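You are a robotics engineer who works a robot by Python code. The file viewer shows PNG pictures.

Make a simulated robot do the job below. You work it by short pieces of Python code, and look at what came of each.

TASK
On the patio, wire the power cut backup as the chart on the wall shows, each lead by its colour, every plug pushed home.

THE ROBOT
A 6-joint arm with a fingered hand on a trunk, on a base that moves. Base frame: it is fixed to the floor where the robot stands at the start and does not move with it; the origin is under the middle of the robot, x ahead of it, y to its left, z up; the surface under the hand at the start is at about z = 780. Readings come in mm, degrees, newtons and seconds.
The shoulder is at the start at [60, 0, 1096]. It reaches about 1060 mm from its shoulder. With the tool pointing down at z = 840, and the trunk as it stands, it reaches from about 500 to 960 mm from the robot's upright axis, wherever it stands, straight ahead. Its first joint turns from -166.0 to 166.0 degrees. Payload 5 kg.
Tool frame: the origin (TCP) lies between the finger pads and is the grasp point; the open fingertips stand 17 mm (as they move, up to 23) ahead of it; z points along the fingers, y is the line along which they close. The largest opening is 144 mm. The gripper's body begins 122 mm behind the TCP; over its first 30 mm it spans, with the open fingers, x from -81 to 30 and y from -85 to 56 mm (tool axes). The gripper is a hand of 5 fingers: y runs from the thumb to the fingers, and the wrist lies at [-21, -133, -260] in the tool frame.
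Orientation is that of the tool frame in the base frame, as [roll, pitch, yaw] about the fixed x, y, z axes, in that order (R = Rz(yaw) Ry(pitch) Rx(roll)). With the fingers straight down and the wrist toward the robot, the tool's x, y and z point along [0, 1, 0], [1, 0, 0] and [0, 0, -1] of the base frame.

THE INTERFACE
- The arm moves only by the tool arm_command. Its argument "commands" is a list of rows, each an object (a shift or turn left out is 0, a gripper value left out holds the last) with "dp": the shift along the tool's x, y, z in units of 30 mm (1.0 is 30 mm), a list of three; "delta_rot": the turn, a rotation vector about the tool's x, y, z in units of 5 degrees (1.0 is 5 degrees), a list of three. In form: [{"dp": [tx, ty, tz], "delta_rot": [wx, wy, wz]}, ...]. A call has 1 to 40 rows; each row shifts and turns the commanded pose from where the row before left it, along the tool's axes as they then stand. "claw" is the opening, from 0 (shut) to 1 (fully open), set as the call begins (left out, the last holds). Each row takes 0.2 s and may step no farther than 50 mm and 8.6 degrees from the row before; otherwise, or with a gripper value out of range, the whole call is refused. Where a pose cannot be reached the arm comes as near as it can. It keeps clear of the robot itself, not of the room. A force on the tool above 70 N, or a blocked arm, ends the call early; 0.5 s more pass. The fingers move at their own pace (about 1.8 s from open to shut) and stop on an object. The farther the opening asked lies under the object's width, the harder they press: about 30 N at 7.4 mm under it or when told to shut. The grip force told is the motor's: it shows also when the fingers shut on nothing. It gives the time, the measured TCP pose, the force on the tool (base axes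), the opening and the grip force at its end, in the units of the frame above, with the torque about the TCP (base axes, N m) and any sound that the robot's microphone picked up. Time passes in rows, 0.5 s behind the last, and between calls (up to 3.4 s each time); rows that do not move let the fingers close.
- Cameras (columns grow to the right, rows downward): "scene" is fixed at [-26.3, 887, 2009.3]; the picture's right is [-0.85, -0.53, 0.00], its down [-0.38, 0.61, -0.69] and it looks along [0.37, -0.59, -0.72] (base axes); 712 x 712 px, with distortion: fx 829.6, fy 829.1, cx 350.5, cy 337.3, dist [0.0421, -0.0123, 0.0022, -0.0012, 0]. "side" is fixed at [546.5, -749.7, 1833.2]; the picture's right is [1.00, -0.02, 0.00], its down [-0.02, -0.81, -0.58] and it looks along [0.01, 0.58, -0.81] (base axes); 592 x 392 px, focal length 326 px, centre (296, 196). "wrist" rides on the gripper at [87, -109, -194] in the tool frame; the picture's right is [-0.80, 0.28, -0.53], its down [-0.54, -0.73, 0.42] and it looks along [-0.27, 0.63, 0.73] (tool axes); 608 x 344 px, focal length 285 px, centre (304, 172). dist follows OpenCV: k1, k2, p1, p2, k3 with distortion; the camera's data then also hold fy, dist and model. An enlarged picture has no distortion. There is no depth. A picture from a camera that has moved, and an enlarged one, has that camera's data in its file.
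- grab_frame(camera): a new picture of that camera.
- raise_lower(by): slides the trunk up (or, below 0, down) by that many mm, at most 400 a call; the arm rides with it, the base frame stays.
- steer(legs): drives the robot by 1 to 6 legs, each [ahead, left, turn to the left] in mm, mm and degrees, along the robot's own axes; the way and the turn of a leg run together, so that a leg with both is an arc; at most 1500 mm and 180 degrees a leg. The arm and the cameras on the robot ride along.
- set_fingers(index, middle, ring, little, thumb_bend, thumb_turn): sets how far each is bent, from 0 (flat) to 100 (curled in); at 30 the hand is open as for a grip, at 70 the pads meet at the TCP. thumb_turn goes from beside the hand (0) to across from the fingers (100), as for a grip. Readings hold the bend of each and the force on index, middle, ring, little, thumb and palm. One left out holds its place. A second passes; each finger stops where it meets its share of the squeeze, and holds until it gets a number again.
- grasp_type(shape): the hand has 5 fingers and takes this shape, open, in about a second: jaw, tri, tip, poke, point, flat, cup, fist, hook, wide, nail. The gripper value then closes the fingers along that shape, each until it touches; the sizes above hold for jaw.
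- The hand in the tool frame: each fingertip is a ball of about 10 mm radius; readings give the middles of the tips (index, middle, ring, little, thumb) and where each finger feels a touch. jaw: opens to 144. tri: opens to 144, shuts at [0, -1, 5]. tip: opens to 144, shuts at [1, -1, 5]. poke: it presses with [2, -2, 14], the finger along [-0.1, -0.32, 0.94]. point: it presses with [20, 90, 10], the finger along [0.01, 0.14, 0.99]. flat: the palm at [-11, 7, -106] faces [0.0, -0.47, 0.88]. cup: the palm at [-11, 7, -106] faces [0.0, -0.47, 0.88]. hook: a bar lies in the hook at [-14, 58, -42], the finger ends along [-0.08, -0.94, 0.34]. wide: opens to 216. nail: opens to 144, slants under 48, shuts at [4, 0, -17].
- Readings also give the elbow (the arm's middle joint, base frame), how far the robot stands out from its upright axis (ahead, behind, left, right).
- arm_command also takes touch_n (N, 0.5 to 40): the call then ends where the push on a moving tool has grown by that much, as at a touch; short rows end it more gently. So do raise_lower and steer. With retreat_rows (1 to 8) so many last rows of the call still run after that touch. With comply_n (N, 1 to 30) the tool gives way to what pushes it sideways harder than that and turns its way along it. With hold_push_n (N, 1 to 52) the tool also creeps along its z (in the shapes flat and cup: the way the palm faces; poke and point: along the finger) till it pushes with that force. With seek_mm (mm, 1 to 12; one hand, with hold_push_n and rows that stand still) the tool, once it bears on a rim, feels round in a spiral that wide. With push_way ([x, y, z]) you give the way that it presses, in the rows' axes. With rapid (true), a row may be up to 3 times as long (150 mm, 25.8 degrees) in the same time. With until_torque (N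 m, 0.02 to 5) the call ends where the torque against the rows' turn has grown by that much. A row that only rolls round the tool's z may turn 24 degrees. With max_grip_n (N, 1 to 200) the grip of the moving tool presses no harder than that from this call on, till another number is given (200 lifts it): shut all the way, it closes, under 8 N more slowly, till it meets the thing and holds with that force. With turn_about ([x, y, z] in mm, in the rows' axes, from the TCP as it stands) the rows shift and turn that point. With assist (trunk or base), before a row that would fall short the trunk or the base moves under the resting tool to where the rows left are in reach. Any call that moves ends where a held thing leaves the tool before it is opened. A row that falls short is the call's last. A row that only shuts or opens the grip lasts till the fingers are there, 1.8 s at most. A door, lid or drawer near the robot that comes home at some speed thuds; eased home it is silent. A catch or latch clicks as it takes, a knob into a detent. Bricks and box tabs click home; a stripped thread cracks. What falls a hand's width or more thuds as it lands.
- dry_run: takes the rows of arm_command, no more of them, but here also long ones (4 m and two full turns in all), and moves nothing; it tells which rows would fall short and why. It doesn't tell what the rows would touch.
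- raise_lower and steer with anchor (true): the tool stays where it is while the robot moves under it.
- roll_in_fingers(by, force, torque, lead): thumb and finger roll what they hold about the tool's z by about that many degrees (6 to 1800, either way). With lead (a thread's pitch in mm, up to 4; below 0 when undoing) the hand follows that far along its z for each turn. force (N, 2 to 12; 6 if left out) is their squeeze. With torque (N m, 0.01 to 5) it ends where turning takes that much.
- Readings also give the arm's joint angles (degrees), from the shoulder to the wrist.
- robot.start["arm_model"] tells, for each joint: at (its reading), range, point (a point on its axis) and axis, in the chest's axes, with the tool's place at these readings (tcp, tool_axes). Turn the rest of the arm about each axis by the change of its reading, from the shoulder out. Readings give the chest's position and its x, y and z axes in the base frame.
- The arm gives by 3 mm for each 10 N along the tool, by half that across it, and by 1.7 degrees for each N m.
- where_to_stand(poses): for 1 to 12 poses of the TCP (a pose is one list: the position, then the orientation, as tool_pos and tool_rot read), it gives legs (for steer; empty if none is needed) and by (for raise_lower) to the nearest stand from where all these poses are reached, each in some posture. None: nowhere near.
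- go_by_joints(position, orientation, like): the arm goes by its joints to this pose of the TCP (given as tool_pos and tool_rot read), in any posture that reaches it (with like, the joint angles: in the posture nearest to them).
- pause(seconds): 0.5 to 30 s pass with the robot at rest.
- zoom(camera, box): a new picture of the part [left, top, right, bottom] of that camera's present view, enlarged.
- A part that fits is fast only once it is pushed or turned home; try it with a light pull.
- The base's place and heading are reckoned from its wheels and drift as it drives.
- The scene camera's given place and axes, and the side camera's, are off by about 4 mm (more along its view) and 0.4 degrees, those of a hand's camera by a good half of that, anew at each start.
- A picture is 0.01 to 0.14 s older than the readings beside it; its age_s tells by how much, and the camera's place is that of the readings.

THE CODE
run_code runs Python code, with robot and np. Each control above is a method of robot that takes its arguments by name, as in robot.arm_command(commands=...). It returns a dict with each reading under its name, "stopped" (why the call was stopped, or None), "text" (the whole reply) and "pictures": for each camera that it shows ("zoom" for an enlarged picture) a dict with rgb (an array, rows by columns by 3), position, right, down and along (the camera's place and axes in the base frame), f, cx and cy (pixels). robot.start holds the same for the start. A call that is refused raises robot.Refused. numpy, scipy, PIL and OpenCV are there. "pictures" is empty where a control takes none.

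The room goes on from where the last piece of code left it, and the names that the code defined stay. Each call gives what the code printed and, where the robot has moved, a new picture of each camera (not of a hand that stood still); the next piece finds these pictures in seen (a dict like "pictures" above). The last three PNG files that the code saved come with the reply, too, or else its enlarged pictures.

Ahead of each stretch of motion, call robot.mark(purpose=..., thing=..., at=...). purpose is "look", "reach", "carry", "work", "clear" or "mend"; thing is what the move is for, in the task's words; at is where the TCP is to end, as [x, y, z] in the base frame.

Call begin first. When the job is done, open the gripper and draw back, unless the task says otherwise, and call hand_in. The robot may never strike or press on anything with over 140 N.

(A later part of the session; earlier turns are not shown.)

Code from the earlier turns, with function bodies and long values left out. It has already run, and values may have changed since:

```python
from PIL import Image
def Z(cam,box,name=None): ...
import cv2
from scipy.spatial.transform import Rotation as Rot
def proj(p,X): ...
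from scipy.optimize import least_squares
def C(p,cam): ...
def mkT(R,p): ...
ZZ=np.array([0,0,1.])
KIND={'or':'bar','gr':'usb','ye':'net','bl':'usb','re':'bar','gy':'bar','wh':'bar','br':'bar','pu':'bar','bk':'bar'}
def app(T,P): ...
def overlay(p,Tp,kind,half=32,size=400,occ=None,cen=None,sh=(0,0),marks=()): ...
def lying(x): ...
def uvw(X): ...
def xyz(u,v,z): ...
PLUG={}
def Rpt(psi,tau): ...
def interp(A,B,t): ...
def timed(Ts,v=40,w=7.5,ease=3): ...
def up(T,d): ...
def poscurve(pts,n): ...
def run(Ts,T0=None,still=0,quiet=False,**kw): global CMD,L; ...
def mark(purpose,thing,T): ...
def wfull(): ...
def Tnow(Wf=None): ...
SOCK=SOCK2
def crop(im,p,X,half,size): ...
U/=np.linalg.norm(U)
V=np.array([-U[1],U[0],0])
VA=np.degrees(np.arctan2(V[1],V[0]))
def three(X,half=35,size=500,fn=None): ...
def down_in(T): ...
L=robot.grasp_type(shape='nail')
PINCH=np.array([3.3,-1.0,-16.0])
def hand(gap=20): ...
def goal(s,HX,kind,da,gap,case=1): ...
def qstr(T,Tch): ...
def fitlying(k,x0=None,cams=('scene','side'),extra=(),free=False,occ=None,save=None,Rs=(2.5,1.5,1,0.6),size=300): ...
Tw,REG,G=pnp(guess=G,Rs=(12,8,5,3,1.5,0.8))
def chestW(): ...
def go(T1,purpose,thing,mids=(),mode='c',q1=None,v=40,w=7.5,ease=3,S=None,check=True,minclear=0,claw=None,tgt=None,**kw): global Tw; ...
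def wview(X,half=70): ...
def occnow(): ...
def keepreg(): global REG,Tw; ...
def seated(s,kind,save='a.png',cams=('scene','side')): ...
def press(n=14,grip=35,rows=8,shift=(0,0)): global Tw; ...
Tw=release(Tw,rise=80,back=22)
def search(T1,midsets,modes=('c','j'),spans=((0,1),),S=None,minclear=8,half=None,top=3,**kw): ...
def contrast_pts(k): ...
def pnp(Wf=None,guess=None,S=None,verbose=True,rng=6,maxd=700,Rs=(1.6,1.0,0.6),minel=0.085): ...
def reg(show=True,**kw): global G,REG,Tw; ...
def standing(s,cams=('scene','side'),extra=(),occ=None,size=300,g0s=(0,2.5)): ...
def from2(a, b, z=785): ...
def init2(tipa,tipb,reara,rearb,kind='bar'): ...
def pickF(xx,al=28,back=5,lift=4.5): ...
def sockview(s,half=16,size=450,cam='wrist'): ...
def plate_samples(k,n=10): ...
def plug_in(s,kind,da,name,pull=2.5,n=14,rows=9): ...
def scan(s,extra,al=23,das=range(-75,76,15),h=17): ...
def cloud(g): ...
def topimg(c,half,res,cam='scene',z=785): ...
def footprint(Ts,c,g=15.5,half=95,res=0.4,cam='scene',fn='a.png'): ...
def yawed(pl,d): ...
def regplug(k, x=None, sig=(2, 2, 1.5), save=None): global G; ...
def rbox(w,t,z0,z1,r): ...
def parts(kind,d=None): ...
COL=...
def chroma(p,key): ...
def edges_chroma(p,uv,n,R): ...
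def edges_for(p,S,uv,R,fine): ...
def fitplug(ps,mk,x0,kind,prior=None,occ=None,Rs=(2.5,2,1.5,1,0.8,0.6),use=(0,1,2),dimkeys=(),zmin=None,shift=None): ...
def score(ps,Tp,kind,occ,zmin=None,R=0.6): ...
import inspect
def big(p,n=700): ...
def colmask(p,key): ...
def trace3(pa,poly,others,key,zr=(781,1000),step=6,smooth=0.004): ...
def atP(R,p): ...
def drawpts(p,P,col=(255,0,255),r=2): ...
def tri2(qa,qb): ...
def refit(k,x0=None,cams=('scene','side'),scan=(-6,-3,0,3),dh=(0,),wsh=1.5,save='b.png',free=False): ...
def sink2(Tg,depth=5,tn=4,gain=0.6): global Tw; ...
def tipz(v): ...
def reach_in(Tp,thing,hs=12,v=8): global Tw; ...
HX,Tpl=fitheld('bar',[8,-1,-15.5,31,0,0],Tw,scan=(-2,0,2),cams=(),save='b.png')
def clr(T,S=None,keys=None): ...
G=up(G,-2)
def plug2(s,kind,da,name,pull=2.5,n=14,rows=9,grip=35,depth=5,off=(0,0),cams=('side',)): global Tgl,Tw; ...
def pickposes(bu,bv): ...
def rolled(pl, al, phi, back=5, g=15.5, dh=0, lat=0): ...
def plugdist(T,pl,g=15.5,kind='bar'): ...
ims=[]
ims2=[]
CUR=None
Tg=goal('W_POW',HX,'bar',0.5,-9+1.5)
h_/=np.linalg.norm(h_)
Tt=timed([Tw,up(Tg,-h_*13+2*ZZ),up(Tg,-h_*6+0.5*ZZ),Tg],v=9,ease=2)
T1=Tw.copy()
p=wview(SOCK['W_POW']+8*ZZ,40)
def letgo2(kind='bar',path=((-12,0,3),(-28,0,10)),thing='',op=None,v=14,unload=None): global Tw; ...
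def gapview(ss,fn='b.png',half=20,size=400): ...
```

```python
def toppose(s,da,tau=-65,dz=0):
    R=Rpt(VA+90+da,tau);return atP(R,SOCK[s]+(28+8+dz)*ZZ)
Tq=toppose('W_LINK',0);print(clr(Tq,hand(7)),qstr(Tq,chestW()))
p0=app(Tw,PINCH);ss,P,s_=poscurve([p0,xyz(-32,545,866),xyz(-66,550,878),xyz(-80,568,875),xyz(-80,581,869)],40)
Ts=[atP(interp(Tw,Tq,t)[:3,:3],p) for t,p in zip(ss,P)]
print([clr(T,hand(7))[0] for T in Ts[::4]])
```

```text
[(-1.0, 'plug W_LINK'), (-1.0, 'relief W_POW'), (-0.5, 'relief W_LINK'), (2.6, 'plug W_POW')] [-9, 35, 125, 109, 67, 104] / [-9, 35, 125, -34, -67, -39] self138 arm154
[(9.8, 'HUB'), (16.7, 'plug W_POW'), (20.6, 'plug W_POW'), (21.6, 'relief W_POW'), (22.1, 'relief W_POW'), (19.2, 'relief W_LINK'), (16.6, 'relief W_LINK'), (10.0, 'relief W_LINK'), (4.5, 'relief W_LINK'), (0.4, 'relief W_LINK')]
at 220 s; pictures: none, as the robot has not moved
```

```python
def toppress(n=12,rows=7):
    global Tw
    z0=Tnow()[2,3];run([Tw]*rows,T0=Tw,hold_push_n=n,push_way=down_in(Tw),quiet=True);keepreg()
    print('top press: sank %.1f'%(z0-Tnow()[2,3]),'F',L['force'],L.get('mean force'),L.get('touch'),L['finger forces'],L['finger_gap'],L.get('heard',''))
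Tq=toppose('W_LINK',-8,dz=4);print(clr(Tq,hand(7)))
ss,P,s_=poscurve([p0,xyz(-32,545,866),xyz(-70,550,878),xyz(-82,568,875),app(Tq,PINCH)],40)
Ts=timed([atP(interp(Tw,Tq,t)[:3,:3],p) for t,p in zip(ss,P)],v=16,ease=3)
mark('mend','yellow plug in WIFI LINK, press fully home',up(Tq,-5))
run(Ts,T0=Tw,claw=7/144);reg();print(uvw(app(Tw,PINCH))-uvw(SOCK['W_LINK']))
three(SOCK['W_LINK']+30*ZZ,40)
```

```text
[(-0.8, 'relief W_LINK'), (2.6, 'plug W_LINK'), (4.0, 'relief W_POW'), (8.5, 'plug W_POW')]
t222.0 pinch[537.8 230.8 869.5] psi/tau[ 96.9 -64.6] F[-0.7, -0.5, -0.2] Tq[0.03, -0.01, -0.03] gap6.4 grip0.0 ff[0.1, 0.0, 0.1, 0.0, 0.2] tips[[4.1, 13.9, -16.2], [2.9, -15.7, -17.1]] q[-13  33 128 -21 -65 -44] err[-3.7  8.1  3.8] [0.4 0.4 0.3]  {"joints allow a turn about the tool's z of": [280.0, -50.0]}
pnp [-0.6  -0.07  1.2  -0.01  0.03 -0.16] sd [0.13 0.05 0.03] PANEL:0.9 SOL_IN:0.8 SOL_OUT:0.5 W_POW:0.9 F_POW:0.8 F_LINK:0.8 W_LINK:0.7 
[-0.84  1.   39.84]
at 222 s; pictures: scene, wrist, side, a.png
```

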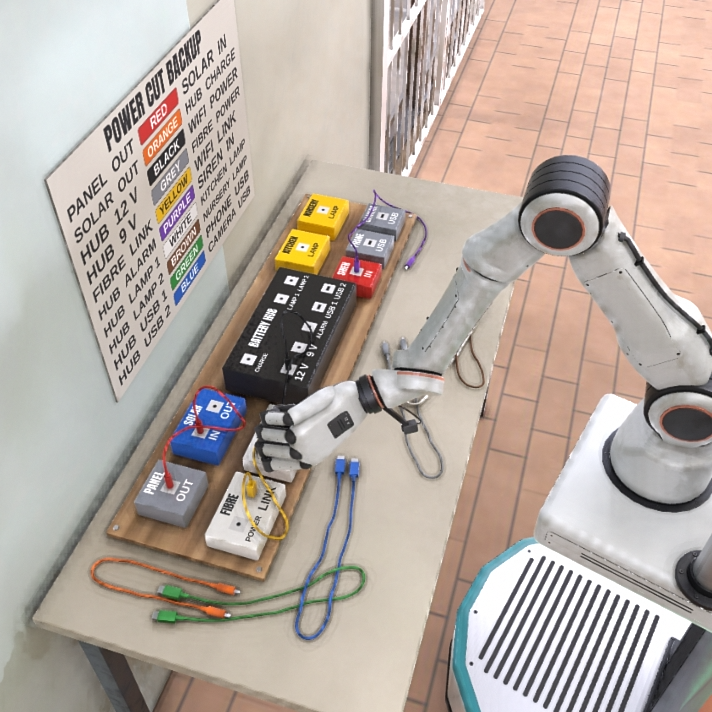

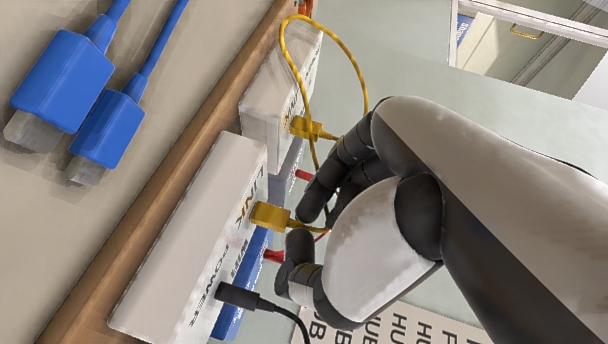

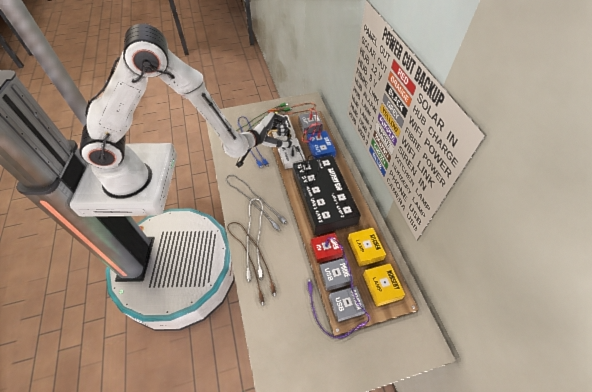

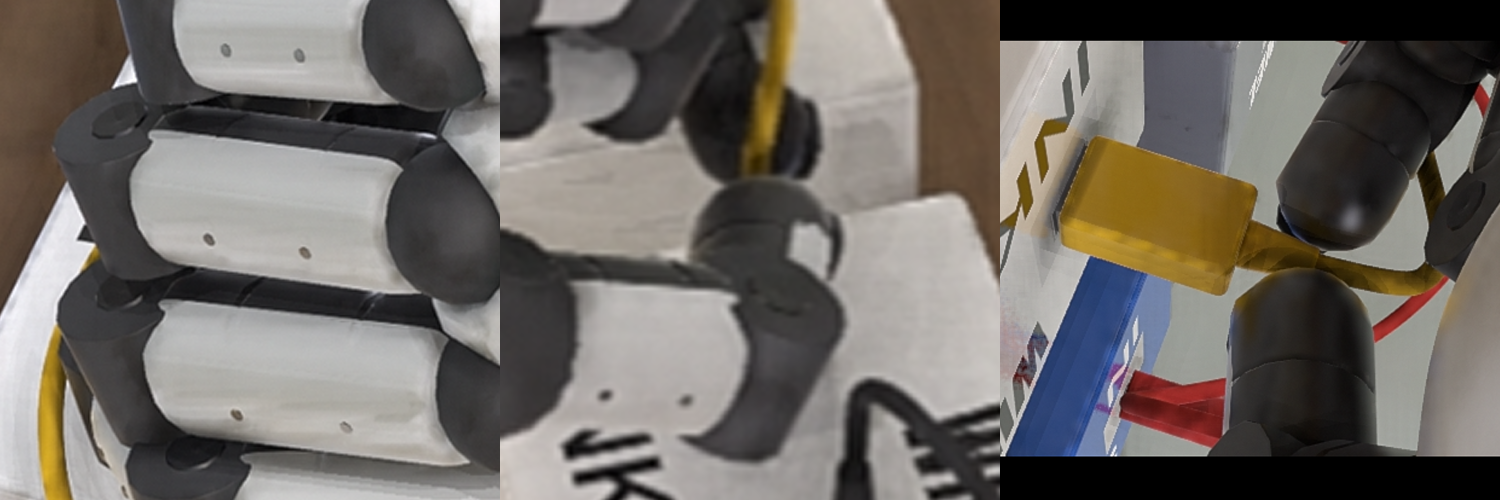

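```python
gapview(['W_LINK'],fn='a.png',half=16,size=480)
T1=up(Tw,0.6*U-0.8*V-3*ZZ);run([T1]*9,T0=Tw,hold_push_n=12,push_way=down_in(Tw),quiet=True);keepreg()
print('F',L['force'],L.get('mean force'),L.get('touch'),L['finger forces'],L['finger_gap'],L.get('heard',''),uvw(app(Tw,PINCH))-uvw(SOCK['W_LINK']))
gapview(['W_LINK'],fn='b.png',half=16,size=480)
```

```text
F [0.5, -0.9, 15.5] [0.25, -1.31, 12.88] [None, None, None, None, [11.3, -7.5, -7.1]] [0.1, 0.0, 0.1, 0.0, 16.4, 0.1] 7.8  [ 1.56  1.26 38.63]
at 224 s; pictures: scene, wrist, side, a.png, b.png
```

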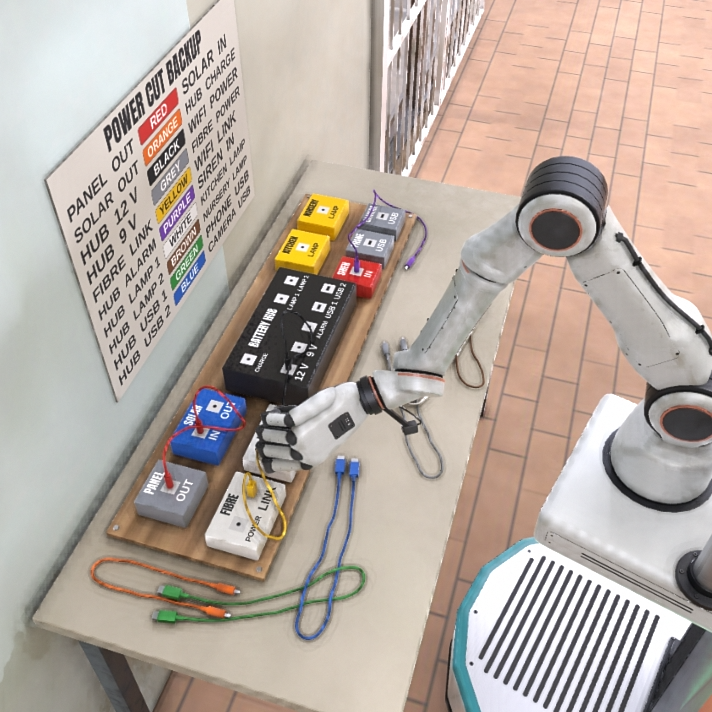

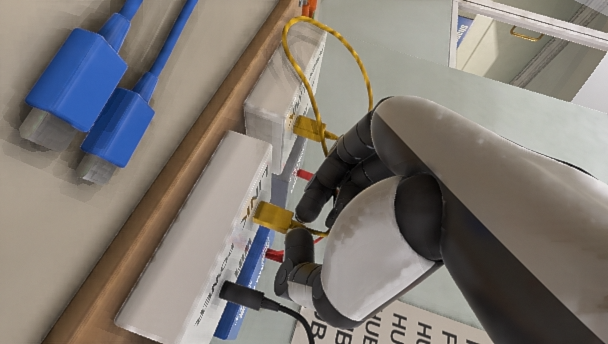

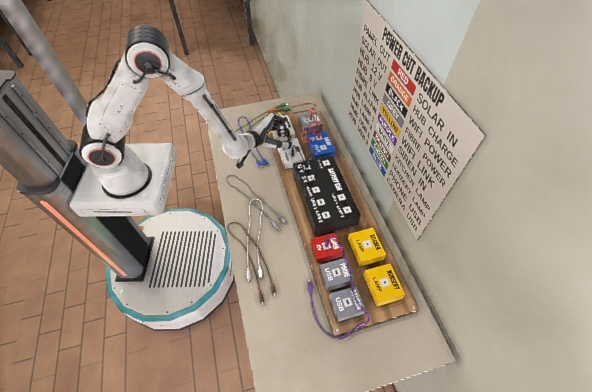

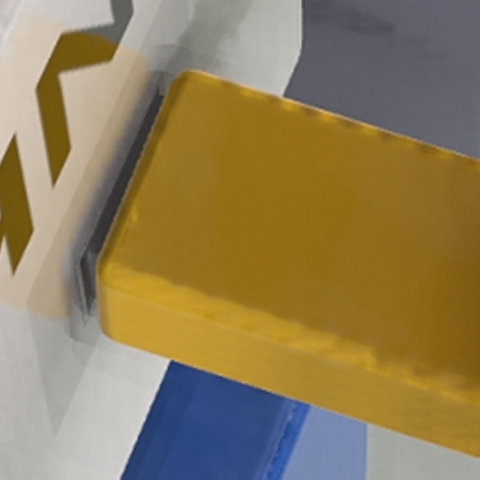

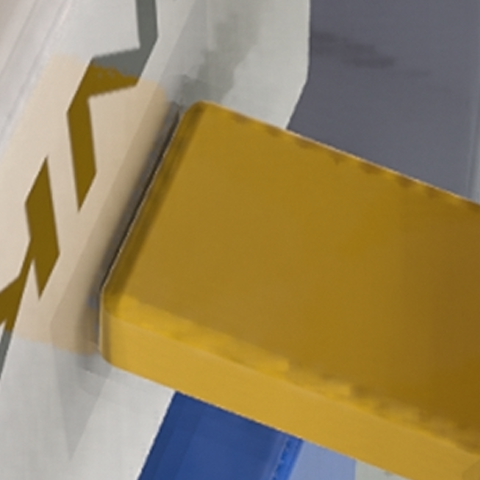

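```python
p0=app(Tw,PINCH);ss,P,s_=poscurve([p0,p0+4*ZZ-2*V,p0+7*ZZ-14*V-1*U,p0+6*ZZ-30*V-8*U],30)
Ts=timed([atP(Tw[:3,:3],p) for p in P],v=12,ease=2);mark('clear','yellow plug in WIFI LINK',Ts[-1]);run(Ts,T0=Tw);reg()
gapview(['W_LINK','F_LINK'],fn='b.png',half=16,size=400)
pa=C(Z('scene',[215,420,335,540]),'scene');pb=C(Z('side',[235,95,325,155]),'side')
Image.fromarray(np.hstack([cv2.resize(pa['rgb'],(600,600)),cv2.resize(pb['rgb'],(906,600))])).save('a.png')
```

```text
t225.4 pinch[506.  229.7 865.1] psi/tau[ 96.7 -64.8] F[0.7, 0.8, -0.2] Tq[0.01, 0.04, 0.02] gap7.4 grip0.0 ff[0.0, 0.1, 0.0, 0.1, 0.0] tips[[4.5, 13.7, -15.8], [3.9, -15.4, -16.4]] q[-14  32 133 -18 -68 -46] err[-5.9  8.  -5.2] [0.2 0.3 0.1]  {"joints allow a turn about the tool's z of": [280.0, -60.0]}
pnp [-0.28  0.51 -0.27 -0.03 -0.06  0.11] sd [0.18 0.06 0.03] SOL_IN:0.8 W_LINK:0.8 SOL_OUT:0.6 W_POW:0.8 F_POW:0.7 F_LINK:0.8
at 225 s; pictures: scene, wrist, side, b.png, a.png
```

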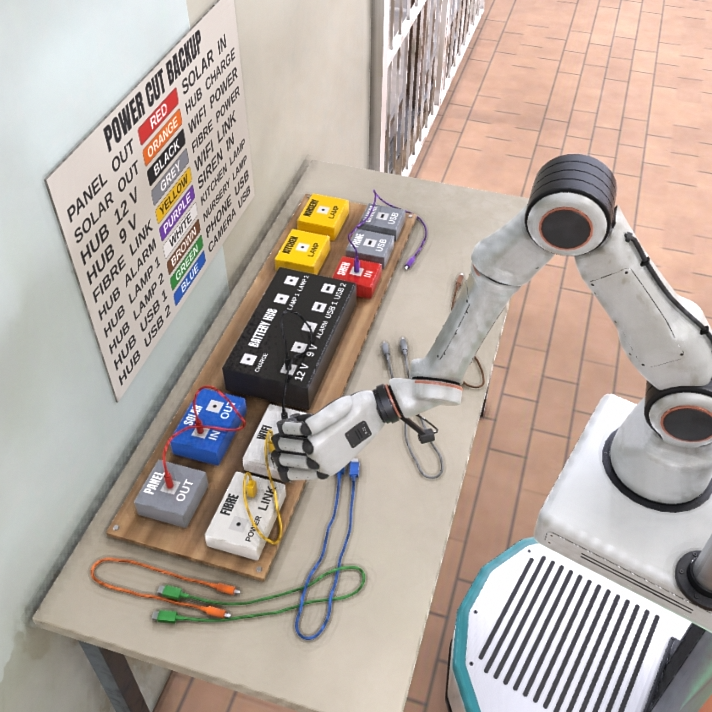

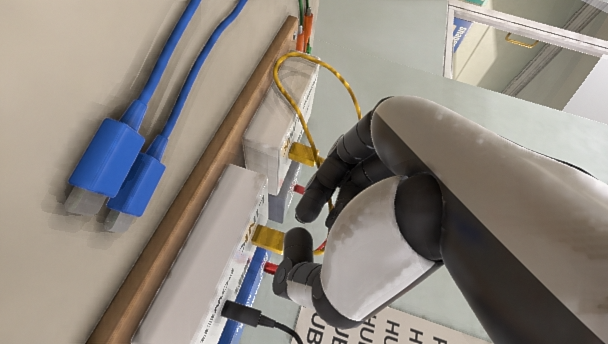

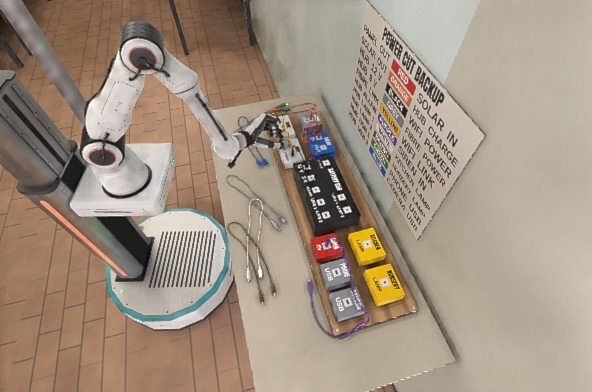

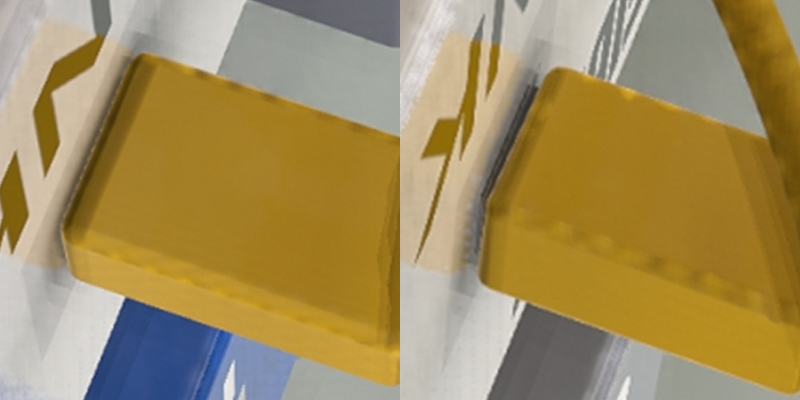

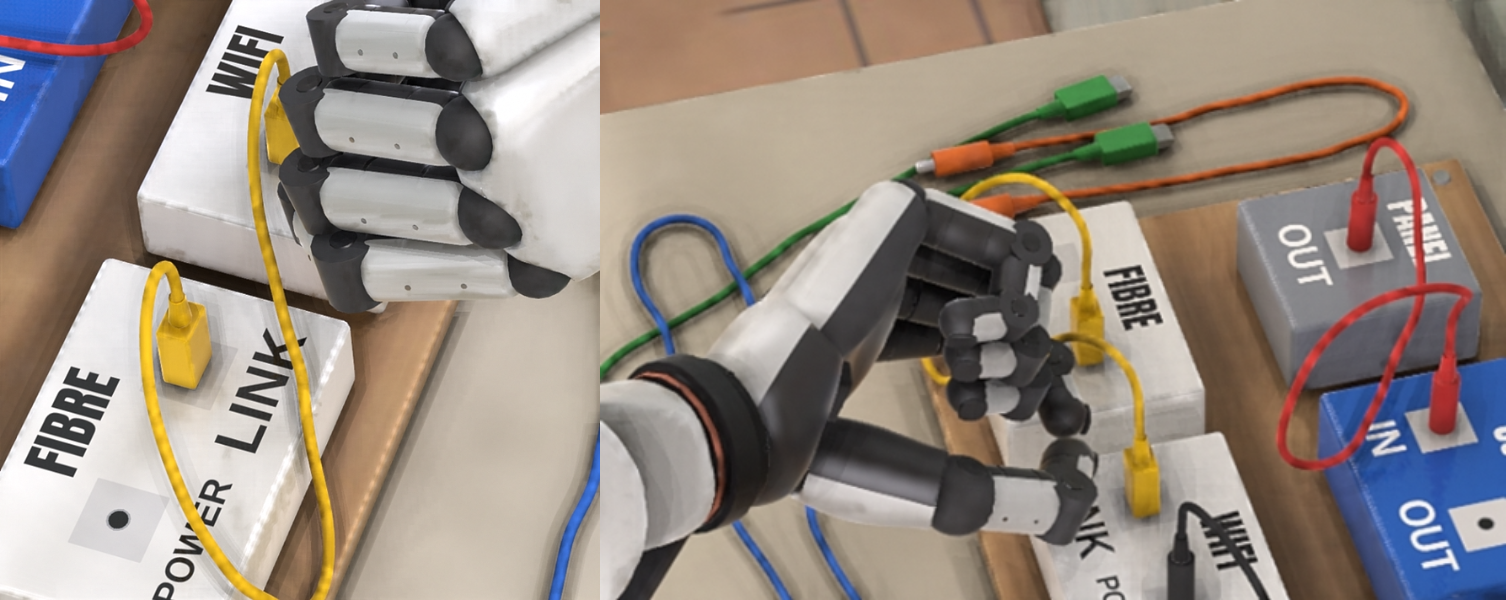

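```python
Tq=toppose('F_LINK',-3,dz=5.5);Tq=up(Tq,-2*V);print(clr(Tq,hand(7)),qstr(Tq,chestW()))
p0=app(Tw,PINCH);ss,P,s_=poscurve([p0,xyz(-105,535,888),xyz(-150,538,900),xyz(-172,560,880),app(Tq,PINCH)],40)
Ts=[atP(interp(Tw,Tq,t)[:3,:3],p) for t,p in zip(ss,P)];print(min(clr(T,hand(7))[0] for T in Ts[:-6]));Ts=timed(Ts,v=18,ease=3)
mark('mend','yellow plug in FIBRE LINK, press fully home',up(Tq,-5))
run(Ts,T0=Tw);reg();e=uvw(app(Tw,PINCH))-uvw(SOCK['F_LINK']);print(e)
three(SOCK['F_LINK']+30*ZZ,45)
```

```text
[(-0.6, 'relief F_LINK'), (4.1, 'plug F_LINK'), (28.1, 'FIBRE'), (32.6, 'plug W_LINK')] [-24, 34, 126, 130, 62, 101] / [-24, 34, 126, -16, -62, -46] self143 arm160
(7.5, 'relief F_LINK')
t228.0 pinch[511.  319.3 871.4] psi/tau[101.6 -65. ] F[-0.3, -1.2, -0.5] Tq[0.04, -0.02, 0.01] gap7.3 grip0.0 ff[0.1, 0.0, 0.1, 0.1, 0.3] tips[[4.5, 13.7, -15.8], [3.9, -15.4, -16.4]] q[-24  34 126 -16 -62 -47] err[-4.5  5.2  4.4] [-0.1 -0.   0.1]  {"joints allow a turn about the tool's z of": [280.0, -50.0]}
pnp [ 0.73  0.17 -1.42  0.16  0.06 -0.08] sd [0.41 0.35 0.12] PANEL:0.6 F_LINK:0.6 F_POW:1.0 
[ 0.52 -1.69 41.32]
at 228 s; pictures: scene, wrist, side, a.png
```

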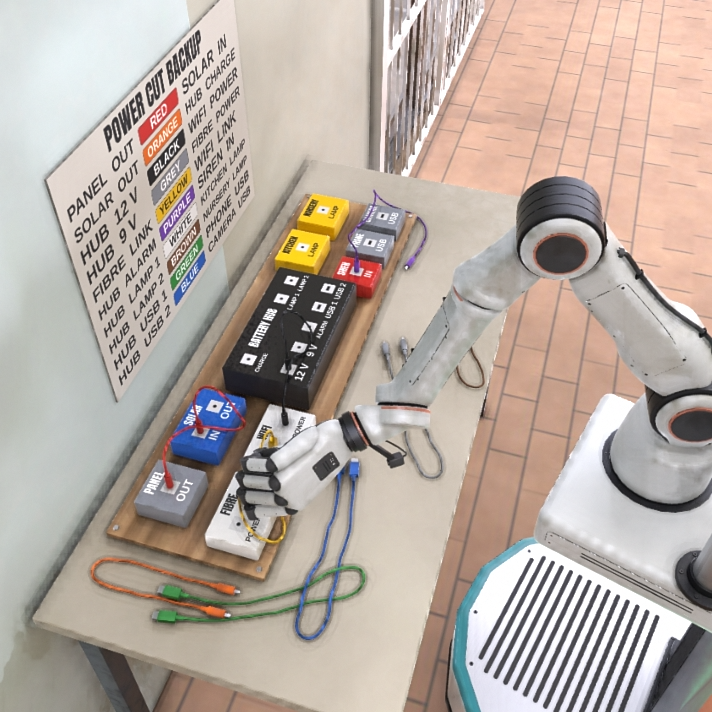

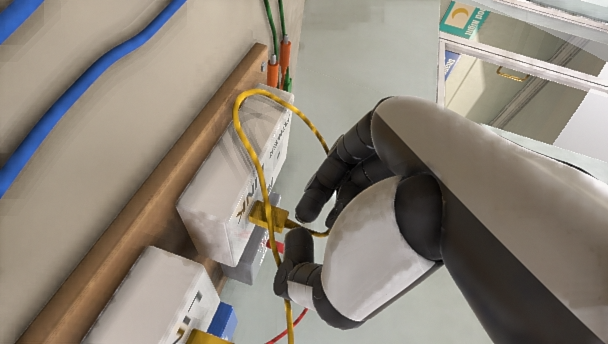

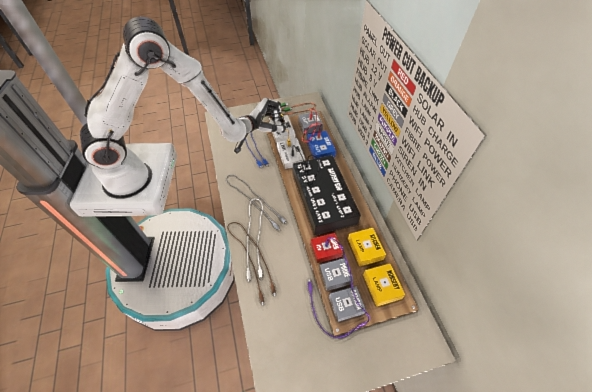

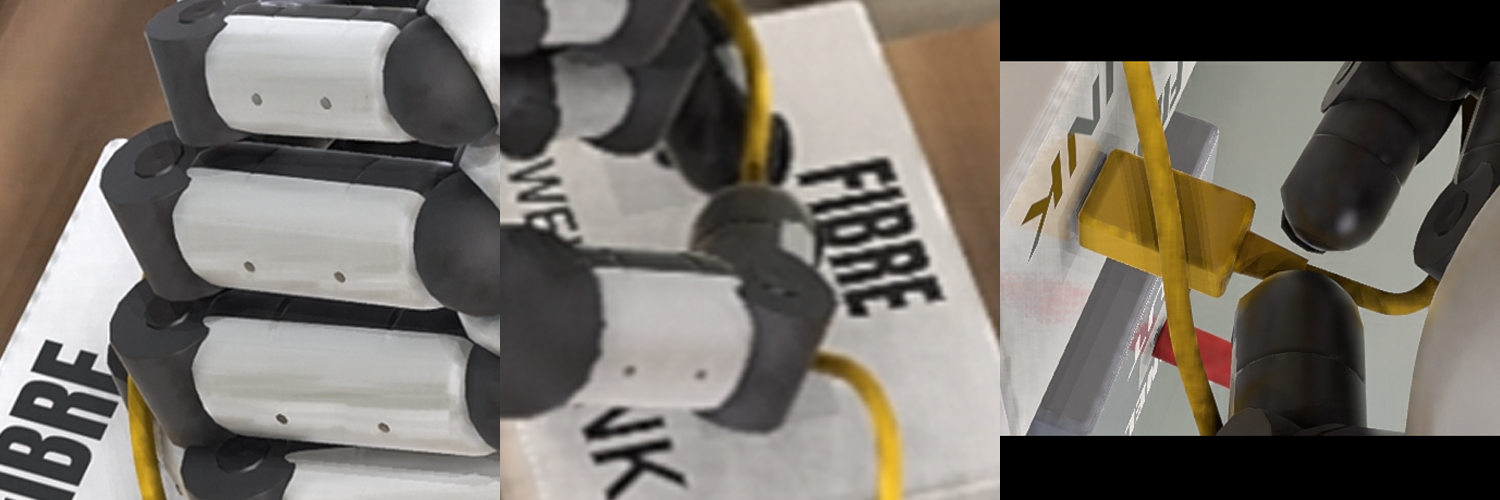

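```python
T1=up(Tw,-0.4*U-3.5*ZZ);run([T1]*8,T0=Tw,hold_push_n=11,push_way=down_in(Tw),quiet=True);keepreg()
print('F',L['force'],L.get('mean force'),L.get('touch'),L['finger forces'],L['finger_gap'],L.get('heard',''),uvw(app(Tw,PINCH))-uvw(SOCK['F_LINK']))
gapview(['F_LINK'],fn='a.png',half=16,size=400)
Tp=rolled(PLUG['gy2'],10,8,back=2,lat=1);Th=up(Tp,24)
k=search(Th,[[xyz(-172,555,890),xyz(-120,490,915),xyz(90,440,900)],[xyz(-172,555,890),xyz(-120,490,925),xyz(100,460,920)]],spans=((0,1),),modes=('j',),S=hand(15),minclear=-3,lift=tuple(8*ZZ-8*V),pre=(0,0,15),half=1,top=4)
```

```text
F [0.0, -0.3, 8.6] [0.64, -1.3, 9.95] [[8.9, 6.1, -9.9], None, None, None, [6.0, -7.1, -10.0]] [4.6, 0.1, 0.0, 0.0, 9.9, 0.0] 8.0  [ 0.17 -0.44 31.58]
1091 mids 0 j  {'ok': True, 'q': [1, 39, 97, -48, 77, 141], 'marg': 10, 'jump': 5, 'clear': (-1.1, 'plug F_LINK', (3, 16, -15)), 'arm': 149, 'selfc': 125, 'rot': 271, 'jt': 509, 'mid': (22.0, 'relief F_LINK')}
1092 mids 1 j  {'ok': True, 'q': [1, 39, 97, -48, 77, 141], 'marg': 9, 'jump': 5, 'clear': (-1.1, 'plug F_LINK', (3, 16, -15)), 'arm': 149, 'selfc': 125, 'rot': 270, 'jt': 512, 'mid': (22.8, 'relief F_LINK')}
-174,579,857 ψ101 τ-65 e0 | -171,552,891 ψ94 τ-55 e6 | -134,497,913 ψ69 τ-31 e13 | -54,473,912 ψ22 τ0 e6 | 37,451,905 ψ-26 τ11 e-10 | 137,433,890 ψ-82 τ7 e-18 | 233,432,858 ψ-125 τ6 e-12 | 264,433,815 ψ-144 τ10 e-7
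at 230 s; pictures: scene, wrist, side, a.png
```

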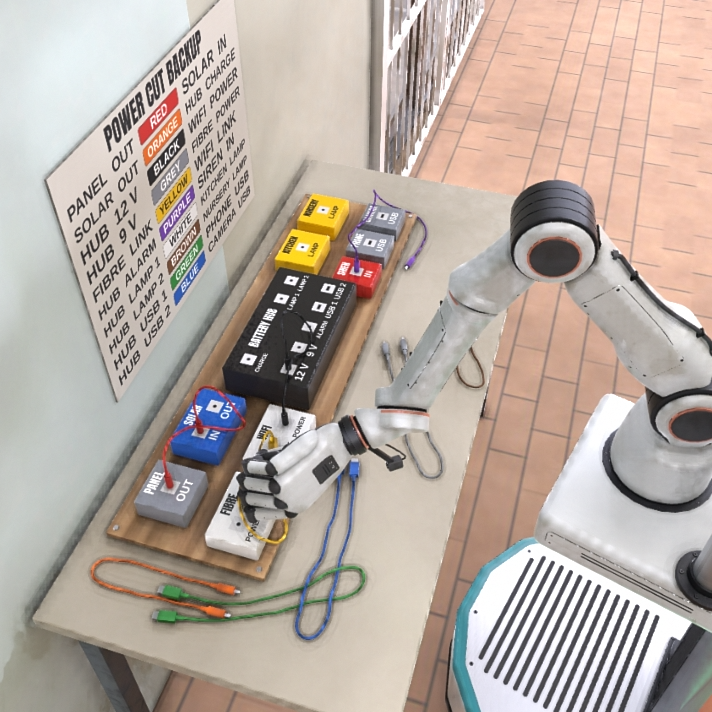

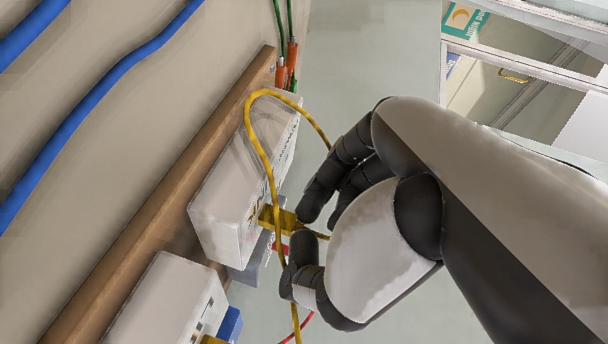

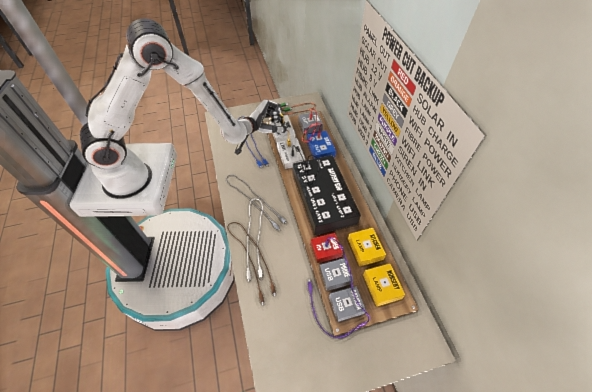

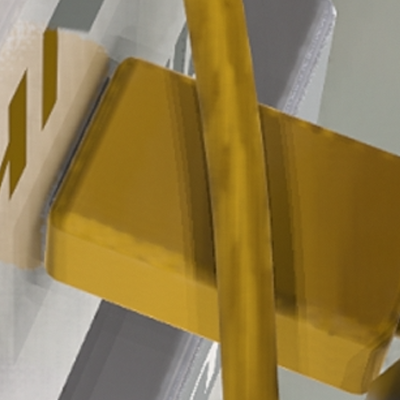

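```python
p0=app(Tw,PINCH);ss,P,s_=poscurve([p0,p0+7*ZZ-1*V,p0+14*ZZ-12*V,p0+34*ZZ-36*V+4*U],30)
Ts=timed([atP(Tw[:3,:3],p) for p in P],v=16,ease=2);mark('clear','yellow plug in FIBRE LINK',Ts[-1]);run(Ts,T0=Tw,claw=15/144);keepreg()
gapview(['F_LINK','W_LINK'],fn='b.png',half=16,size=300)
k=search(Th,[[xyz(-120,485,920),xyz(90,440,900)]],spans=((0,1),),modes=('j',),S=hand(15),minclear=5,lift=(0,0,0),pre=(0,0,15),half=1,top=4)
go(Th,'reach','grey plug, to lift it over the white lead',S=hand(15),v=38,w=8,ease=4,tgt=Tp,**k)
G=up(G,2.0);reg()
xx=refit('gy2',scan=(0,),wsh=4,save='a.png')
```

```text
t231.5 pinch[477.5 307.7 892.8] psi/tau[101.9 -65. ] F[-1.0, 0.9, -0.4] Tq[-0.01, 0.0, 0.0] gap15.0 grip0.0 ff[0.0, 0.1, 0.0, 0.1, 0.1] tips[[4.4, 18.5, -15.0], [2.6, -18.3, -17.9]] q[-24  28 133 -15 -63 -47] err[-5.9  6.5  1.7] [0.2 0.4 0.4]  {"joints allow a turn about the tool's z of": [280.0, -50.0]}
1080 mids 0 j  {'ok': True, 'q': [1, 39, 97, -48, 77, 141], 'marg': 5, 'jump': 5, 'clear': (28.9, 'relief F_LINK', (3, 16, -15)), 'arm': 180, 'selfc': 126, 'rot': 269, 'jt': 502, 'mid': (64.6, 'TABLE')}
-170,541,887 ψ101 τ-65 e0 | -141,496,915 ψ87 τ-48 e9 | -87,477,919 ψ56 τ-23 e13 | -2,458,912 ψ8 τ3 e2 | 75,442,902 ψ-37 τ11 e-13 | 166,433,882 ψ-90 τ6 e-18 | 243,432,851 ψ-129 τ6 e-12 | 264,433,815 ψ-144 τ10 e-7
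38 {'ok': True, 'q': [1, 39, 97, -48, 77, 141], 'marg': 5, 'jump': 4, 'clear': (28.9, 'relief F_LINK', (3, 16, -15)), 'arm': 170, 'selfc': 124, 'rot': 269, 'jt': 504, 'mid': (63.4, 'TABLE')}
t239.4 pinch[ 488.2 -141.5  822.4] psi/tau[-144.4   10.4] F[-0.8, -0.7, 0.0] Tq[0.0, -0.01, -0.02] gap15.0 grip0.2 ff[0.0, 0.0, 0.0, 0.0, 0.0] tips[[4.4, 18.5, -15.0], [2.6, -18.3, -17.9]] q[  1  40  97 -48  77 142] err[2.1 5.2 7.3] [-0.5  0.2  0.3]  {"joints allow a turn about the tool's z of": [80.0, -110.0]}
pnp: no plates in view
gy2 [ 488.25 -148.2   784.99  -54.69   -0.01    0.  ] uv [266.23 435.29 784.99] ang 21 [(51, 0.9), (111, 0.94), (74, 0.51)] [[0.0, -0.0], [0.0, -0.0], [0.1, 1.0]]
at 239 s; pictures: scene, wrist, side, b.png, a.png
```

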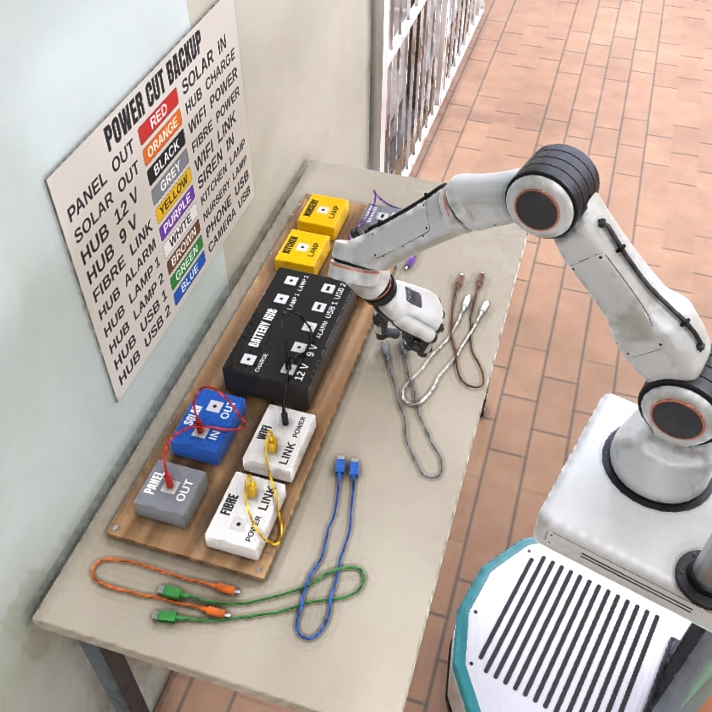

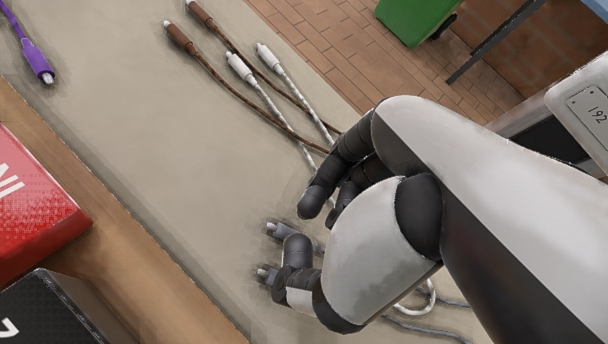

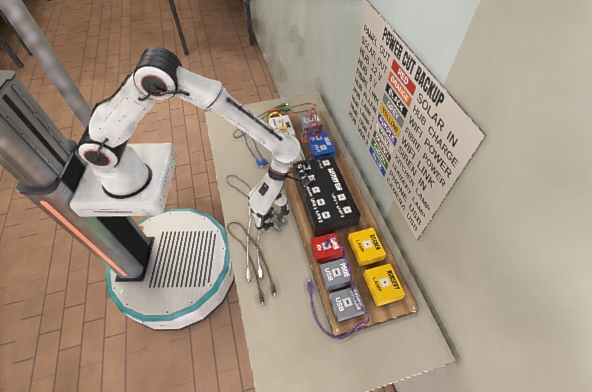

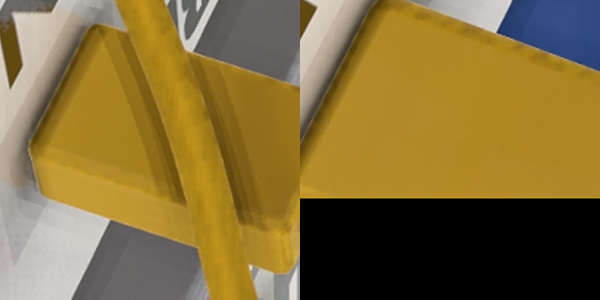

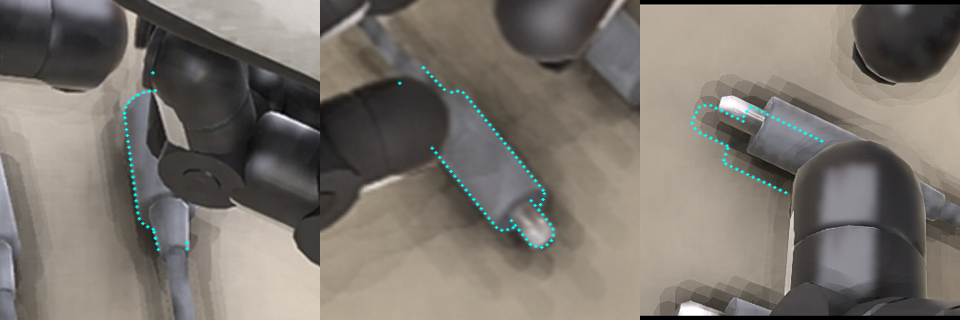

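```python
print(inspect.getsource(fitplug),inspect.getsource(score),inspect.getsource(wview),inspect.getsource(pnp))
print(G[:3,3],app(Tw,PINCH)-app(Tnow(),PINCH),uvw(app(Tw,PINCH)),PLUG['pu1'])
```

```text
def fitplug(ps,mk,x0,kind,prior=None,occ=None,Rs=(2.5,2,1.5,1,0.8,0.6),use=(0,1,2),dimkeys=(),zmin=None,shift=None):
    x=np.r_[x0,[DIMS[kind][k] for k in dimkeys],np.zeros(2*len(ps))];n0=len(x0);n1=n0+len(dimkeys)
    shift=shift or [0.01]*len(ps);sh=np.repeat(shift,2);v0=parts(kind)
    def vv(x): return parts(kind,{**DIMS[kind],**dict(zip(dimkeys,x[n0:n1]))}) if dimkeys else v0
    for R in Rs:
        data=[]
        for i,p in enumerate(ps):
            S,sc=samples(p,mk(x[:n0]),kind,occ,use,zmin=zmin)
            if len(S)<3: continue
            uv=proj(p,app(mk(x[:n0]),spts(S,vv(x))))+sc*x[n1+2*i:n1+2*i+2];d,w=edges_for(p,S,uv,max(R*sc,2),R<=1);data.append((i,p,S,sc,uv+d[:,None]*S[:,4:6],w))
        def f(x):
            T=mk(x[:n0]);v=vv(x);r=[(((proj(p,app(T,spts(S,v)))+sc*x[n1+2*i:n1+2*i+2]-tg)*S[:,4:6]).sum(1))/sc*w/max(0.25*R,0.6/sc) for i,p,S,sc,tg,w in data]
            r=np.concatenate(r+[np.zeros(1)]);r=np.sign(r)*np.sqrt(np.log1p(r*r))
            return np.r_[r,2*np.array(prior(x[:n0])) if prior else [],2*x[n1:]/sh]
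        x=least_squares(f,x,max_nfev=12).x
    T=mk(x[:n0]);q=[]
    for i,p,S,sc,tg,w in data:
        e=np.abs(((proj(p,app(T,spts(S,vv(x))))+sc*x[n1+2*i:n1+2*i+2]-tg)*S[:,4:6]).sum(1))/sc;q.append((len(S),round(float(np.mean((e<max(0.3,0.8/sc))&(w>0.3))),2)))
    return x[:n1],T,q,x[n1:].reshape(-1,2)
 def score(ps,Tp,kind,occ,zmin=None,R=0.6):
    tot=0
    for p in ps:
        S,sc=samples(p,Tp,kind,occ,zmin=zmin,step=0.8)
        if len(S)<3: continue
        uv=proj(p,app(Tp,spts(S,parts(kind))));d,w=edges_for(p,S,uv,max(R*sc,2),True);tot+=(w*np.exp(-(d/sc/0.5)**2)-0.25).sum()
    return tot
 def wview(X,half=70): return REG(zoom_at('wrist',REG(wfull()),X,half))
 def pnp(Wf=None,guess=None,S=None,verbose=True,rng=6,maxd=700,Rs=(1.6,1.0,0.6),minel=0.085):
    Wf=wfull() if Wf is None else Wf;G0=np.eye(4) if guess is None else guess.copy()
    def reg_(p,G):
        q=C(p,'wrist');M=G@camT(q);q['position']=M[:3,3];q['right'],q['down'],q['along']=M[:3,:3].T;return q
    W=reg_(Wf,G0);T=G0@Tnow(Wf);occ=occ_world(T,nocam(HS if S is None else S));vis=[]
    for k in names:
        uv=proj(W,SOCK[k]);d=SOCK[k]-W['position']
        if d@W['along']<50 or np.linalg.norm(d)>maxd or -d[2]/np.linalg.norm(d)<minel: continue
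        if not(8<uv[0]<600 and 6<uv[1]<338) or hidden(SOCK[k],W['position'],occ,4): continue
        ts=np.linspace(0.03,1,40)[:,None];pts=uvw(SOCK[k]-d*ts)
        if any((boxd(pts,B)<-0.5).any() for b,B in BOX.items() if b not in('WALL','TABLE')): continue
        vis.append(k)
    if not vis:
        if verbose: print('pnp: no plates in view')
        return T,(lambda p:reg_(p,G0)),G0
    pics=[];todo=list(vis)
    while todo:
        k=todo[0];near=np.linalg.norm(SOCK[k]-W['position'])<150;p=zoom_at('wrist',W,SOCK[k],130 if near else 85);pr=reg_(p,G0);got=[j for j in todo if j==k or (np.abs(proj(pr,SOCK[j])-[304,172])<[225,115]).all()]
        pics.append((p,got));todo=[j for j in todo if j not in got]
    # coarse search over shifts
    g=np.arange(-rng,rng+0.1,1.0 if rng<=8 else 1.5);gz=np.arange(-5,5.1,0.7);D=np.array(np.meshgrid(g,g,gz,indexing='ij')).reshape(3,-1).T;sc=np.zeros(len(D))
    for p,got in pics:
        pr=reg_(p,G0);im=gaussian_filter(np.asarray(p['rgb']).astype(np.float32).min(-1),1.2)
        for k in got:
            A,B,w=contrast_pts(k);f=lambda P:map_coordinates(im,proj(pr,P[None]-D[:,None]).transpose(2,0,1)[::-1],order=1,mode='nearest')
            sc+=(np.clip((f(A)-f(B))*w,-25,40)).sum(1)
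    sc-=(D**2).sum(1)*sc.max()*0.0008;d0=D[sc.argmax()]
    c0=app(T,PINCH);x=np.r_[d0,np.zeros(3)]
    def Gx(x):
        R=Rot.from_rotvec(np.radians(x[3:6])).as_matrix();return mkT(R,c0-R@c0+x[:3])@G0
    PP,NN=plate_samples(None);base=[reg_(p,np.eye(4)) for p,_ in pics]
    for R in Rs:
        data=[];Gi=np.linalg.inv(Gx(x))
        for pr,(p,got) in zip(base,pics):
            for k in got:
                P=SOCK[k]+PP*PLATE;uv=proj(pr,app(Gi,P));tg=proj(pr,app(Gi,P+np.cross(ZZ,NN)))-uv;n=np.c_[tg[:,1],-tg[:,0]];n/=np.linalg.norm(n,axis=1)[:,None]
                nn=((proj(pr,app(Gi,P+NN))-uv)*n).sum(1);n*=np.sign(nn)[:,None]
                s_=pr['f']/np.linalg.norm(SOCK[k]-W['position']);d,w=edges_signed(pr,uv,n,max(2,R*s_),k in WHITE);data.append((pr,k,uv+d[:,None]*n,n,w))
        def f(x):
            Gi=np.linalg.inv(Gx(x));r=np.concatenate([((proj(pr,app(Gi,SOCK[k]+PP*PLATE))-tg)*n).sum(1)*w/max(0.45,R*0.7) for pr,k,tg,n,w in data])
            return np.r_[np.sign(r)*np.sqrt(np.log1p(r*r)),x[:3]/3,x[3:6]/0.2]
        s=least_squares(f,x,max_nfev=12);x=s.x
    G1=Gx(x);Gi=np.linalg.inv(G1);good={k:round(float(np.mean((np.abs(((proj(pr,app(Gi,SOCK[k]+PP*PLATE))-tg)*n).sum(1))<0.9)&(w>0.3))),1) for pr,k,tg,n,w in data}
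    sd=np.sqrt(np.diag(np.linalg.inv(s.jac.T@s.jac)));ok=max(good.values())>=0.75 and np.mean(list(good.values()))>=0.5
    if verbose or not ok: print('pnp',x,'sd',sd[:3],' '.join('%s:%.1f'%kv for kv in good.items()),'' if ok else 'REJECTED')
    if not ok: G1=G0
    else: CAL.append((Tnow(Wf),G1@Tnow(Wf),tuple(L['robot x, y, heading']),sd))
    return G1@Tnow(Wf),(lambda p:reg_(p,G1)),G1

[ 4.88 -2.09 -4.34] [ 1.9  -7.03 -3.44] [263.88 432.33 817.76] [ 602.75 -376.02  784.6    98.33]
at 239 s; pictures: none, as the robot has not moved
```

```python
def regmulti(keys,rng=8,save='a.png',poses=None,sig=4):
    global G,CUR
    occ=occnow();obs=[];cur=CUR;ims=[]
    for k_ in keys:
        CUR=k_[:2] if k_[:2] in COL else None;kind=KIND[k_[:2]]
        x=list(PLUG[k_][:4])+[0,0] if not(poses and k_ in poses) else list(poses[k_])
        T0=lying(x);W=REG(wfull());uv=proj(W,T0[:3,3])
        if not(10<uv[0]<598 and 10<uv[1]<334): continue
        p=wview(T0[:3,3],62);r=T0[:3,3]-p['position'];dist=np.linalg.norm(r);r/=dist;e1=np.cross(r,p['down']);e1/=np.linalg.norm(e1);e2=np.cross(r,e1)
        g=np.arange(-rng,rng+0.1,2.0);c=sorted(((score([p],up(T0,a*e1+b*e2),kind,occ,R=1.2),a,b) for a in g for b in g),reverse=True)[:3];best=None
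        for _,a,b in c:
            v,Tp_,q,sh=fitplug([p],lambda v:up(T0,v[0]*e1+v[1]*e2),[a,b],kind,occ=occ,Rs=(1.5,1,0.6))
            if q and(best is None or q[0][0]*q[0][1]>best[0]): best=(q[0][0]*q[0][1],v,Tp_,q)
        if best is None: continue
        _,v,Tp_,q=best;print(k_,v.round(1),q,end='; ');ims.append(overlay(p,Tp_,kind,occ=occ,size=220))
        if q[0][1]>=0.7 and q[0][0]>30: obs.append((T0[:3,3],e1,e2,v,dist))
    CUR=cur;c0=app(Tw,PINCH)
    def f_(x):
        r=[]
        for X,e1,e2,v,dist in obs:
            d=x[:3]+np.cross(np.radians(x[3:]),X-c0);r+=[(d@e1+v[0])/0.45,(d@e2+v[1])/0.45]
        return np.r_[r,x[:3]/sig,x[3:]/0.25]
    s=least_squares(f_,np.zeros(6),loss='soft_l1');x=s.x;R=Rot.from_rotvec(np.radians(x[3:])).as_matrix()
    G=mkT(R,c0-R@c0+x[:3])@G;keepreg();print('\nregmulti',x,'res',s.fun[:-6].round(1),'offset',app(Tw,PINCH)-app(Tnow(),PINCH))
    if save and ims: Image.fromarray(np.hstack(ims)).save(save)
for k_ in('wh1','wh2','br1','br2'):
    CUR='br' if k_[:2]=='br' else None
    xx,im=fitlying(k_,Rs=(2,1,0.6));PLUG[k_]=xx[:4]
CUR=None;PLUG['gy2']=np.array([488.2,-148.1,784.95,-54.7])
regmulti(['gy2','gy1','wh1','wh2','br1','br2']);print(uvw(app(Tw,PINCH)))
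```

```text
wh1 [ 438.83 -330.93  784.87  -79.72    0.03    0.  ] uv [430.65 341.5  784.87] ang -4 [(103, 0.93), (134, 0.92)]
wh2 [ 399.17 -335.32  785.06  -83.6    -0.18    0.  ] uv [424.93 302.01 785.06] ang -8 [(106, 0.89), (138, 0.93)]
br1 [ 481.79 -383.69  784.78  -76.      0.08    0.  ] uv [492.52 369.81 784.78] ang -1 [(102, 0.95), (140, 0.99)]
br2 [ 445.34 -412.94  784.8   -75.25    0.01    0.  ] uv [511.67 327.18 784.8 ] ang 0 [(101, 0.94), (143, 0.95)]
gy2 [-0.8  3. ] [(81, 0.69)]; gy1 [-0.2  2.1] [(58, 0.84)]; wh1 [-5.5 -1.8] [(144, 0.98)]; wh2 [-5.1 -6.9] [(142, 0.64)]; br1 [-6.1 -1.6] [(158, 0.77)]; br2 [-6.1 -2.1] [(161, 0.53)]; 
regmulti [ 3.3   0.7   5.05 -0.01 -0.06  0.84] res [ 0.7  0.1 -2.   0.4  0.3 -0.5] offset [ 5.2  -6.33  1.6 ]
[264.03 435.7  822.8 ]
at 239 s; pictures: a.png
```

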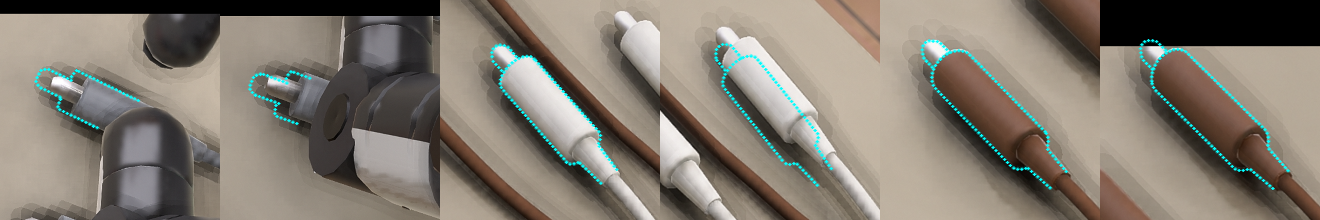

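```python
R=Rot.from_rotvec(np.radians([0.01,0.06,-0.84])).as_matrix();c0=app(Tw,PINCH);G=mkT(R,c0-R@c0)@G;keepreg()
regmulti(['gy2','gy1','wh1','wh2','br1','br2'],rng=2);print(uvw(app(Tw,PINCH)))
```

```text
gy2 [0.4 2.2] [(81, 0.63)]; gy1 [ 0.1 -2.3] [(52, 0.85)]; wh1 [1.6 0.2] [(145, 0.63)]; wh2 [-2.4  2. ] [(145, 0.63)]; br1 [-3.1  0.9] [(158, 0.78)]; br2 [-3.1  1.1] [(162, 0.72)]; 
regmulti [-1.18 -2.22 -1.74  0.14 -0.03  0.75] res [ 0.4 -0.3 -1.2 -0.1  0.4  0.4] offset [ 4.01 -8.55 -0.13]
[265.88 433.99 821.07]
at 239 s; pictures: a.png
```

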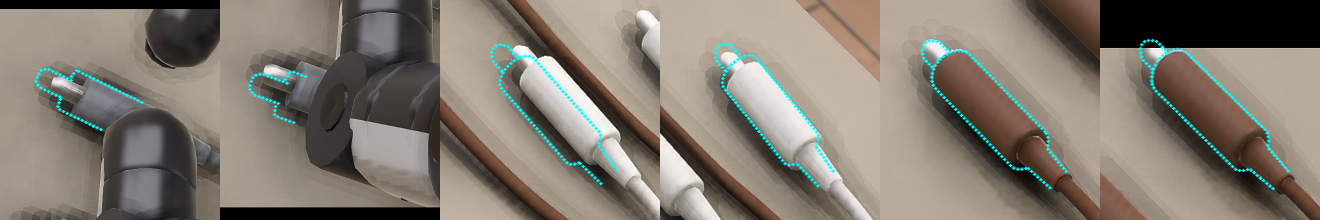

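```python
ims=[]
for k_ in('gy2','gy1','wh1','br1'):
    T0=lying(list(PLUG[k_][:4])+[0,0]);p=wview(T0[:3,3],62);im=crop(p['rgb'],p,T0[:3,3],30,300).astype(float)
    t=(im[...,0]-im[...,2])/(im.sum(2)+20);ims.append(np.vstack([overlay(p,T0,'bar',size=300,half=30),np.repeat(np.clip(128+t*1500,0,255)[...,None],3,2).astype(np.uint8)]))
Image.fromarray(np.hstack(ims)).save('a.png')
```

```text
at 239 s; pictures: a.png
```

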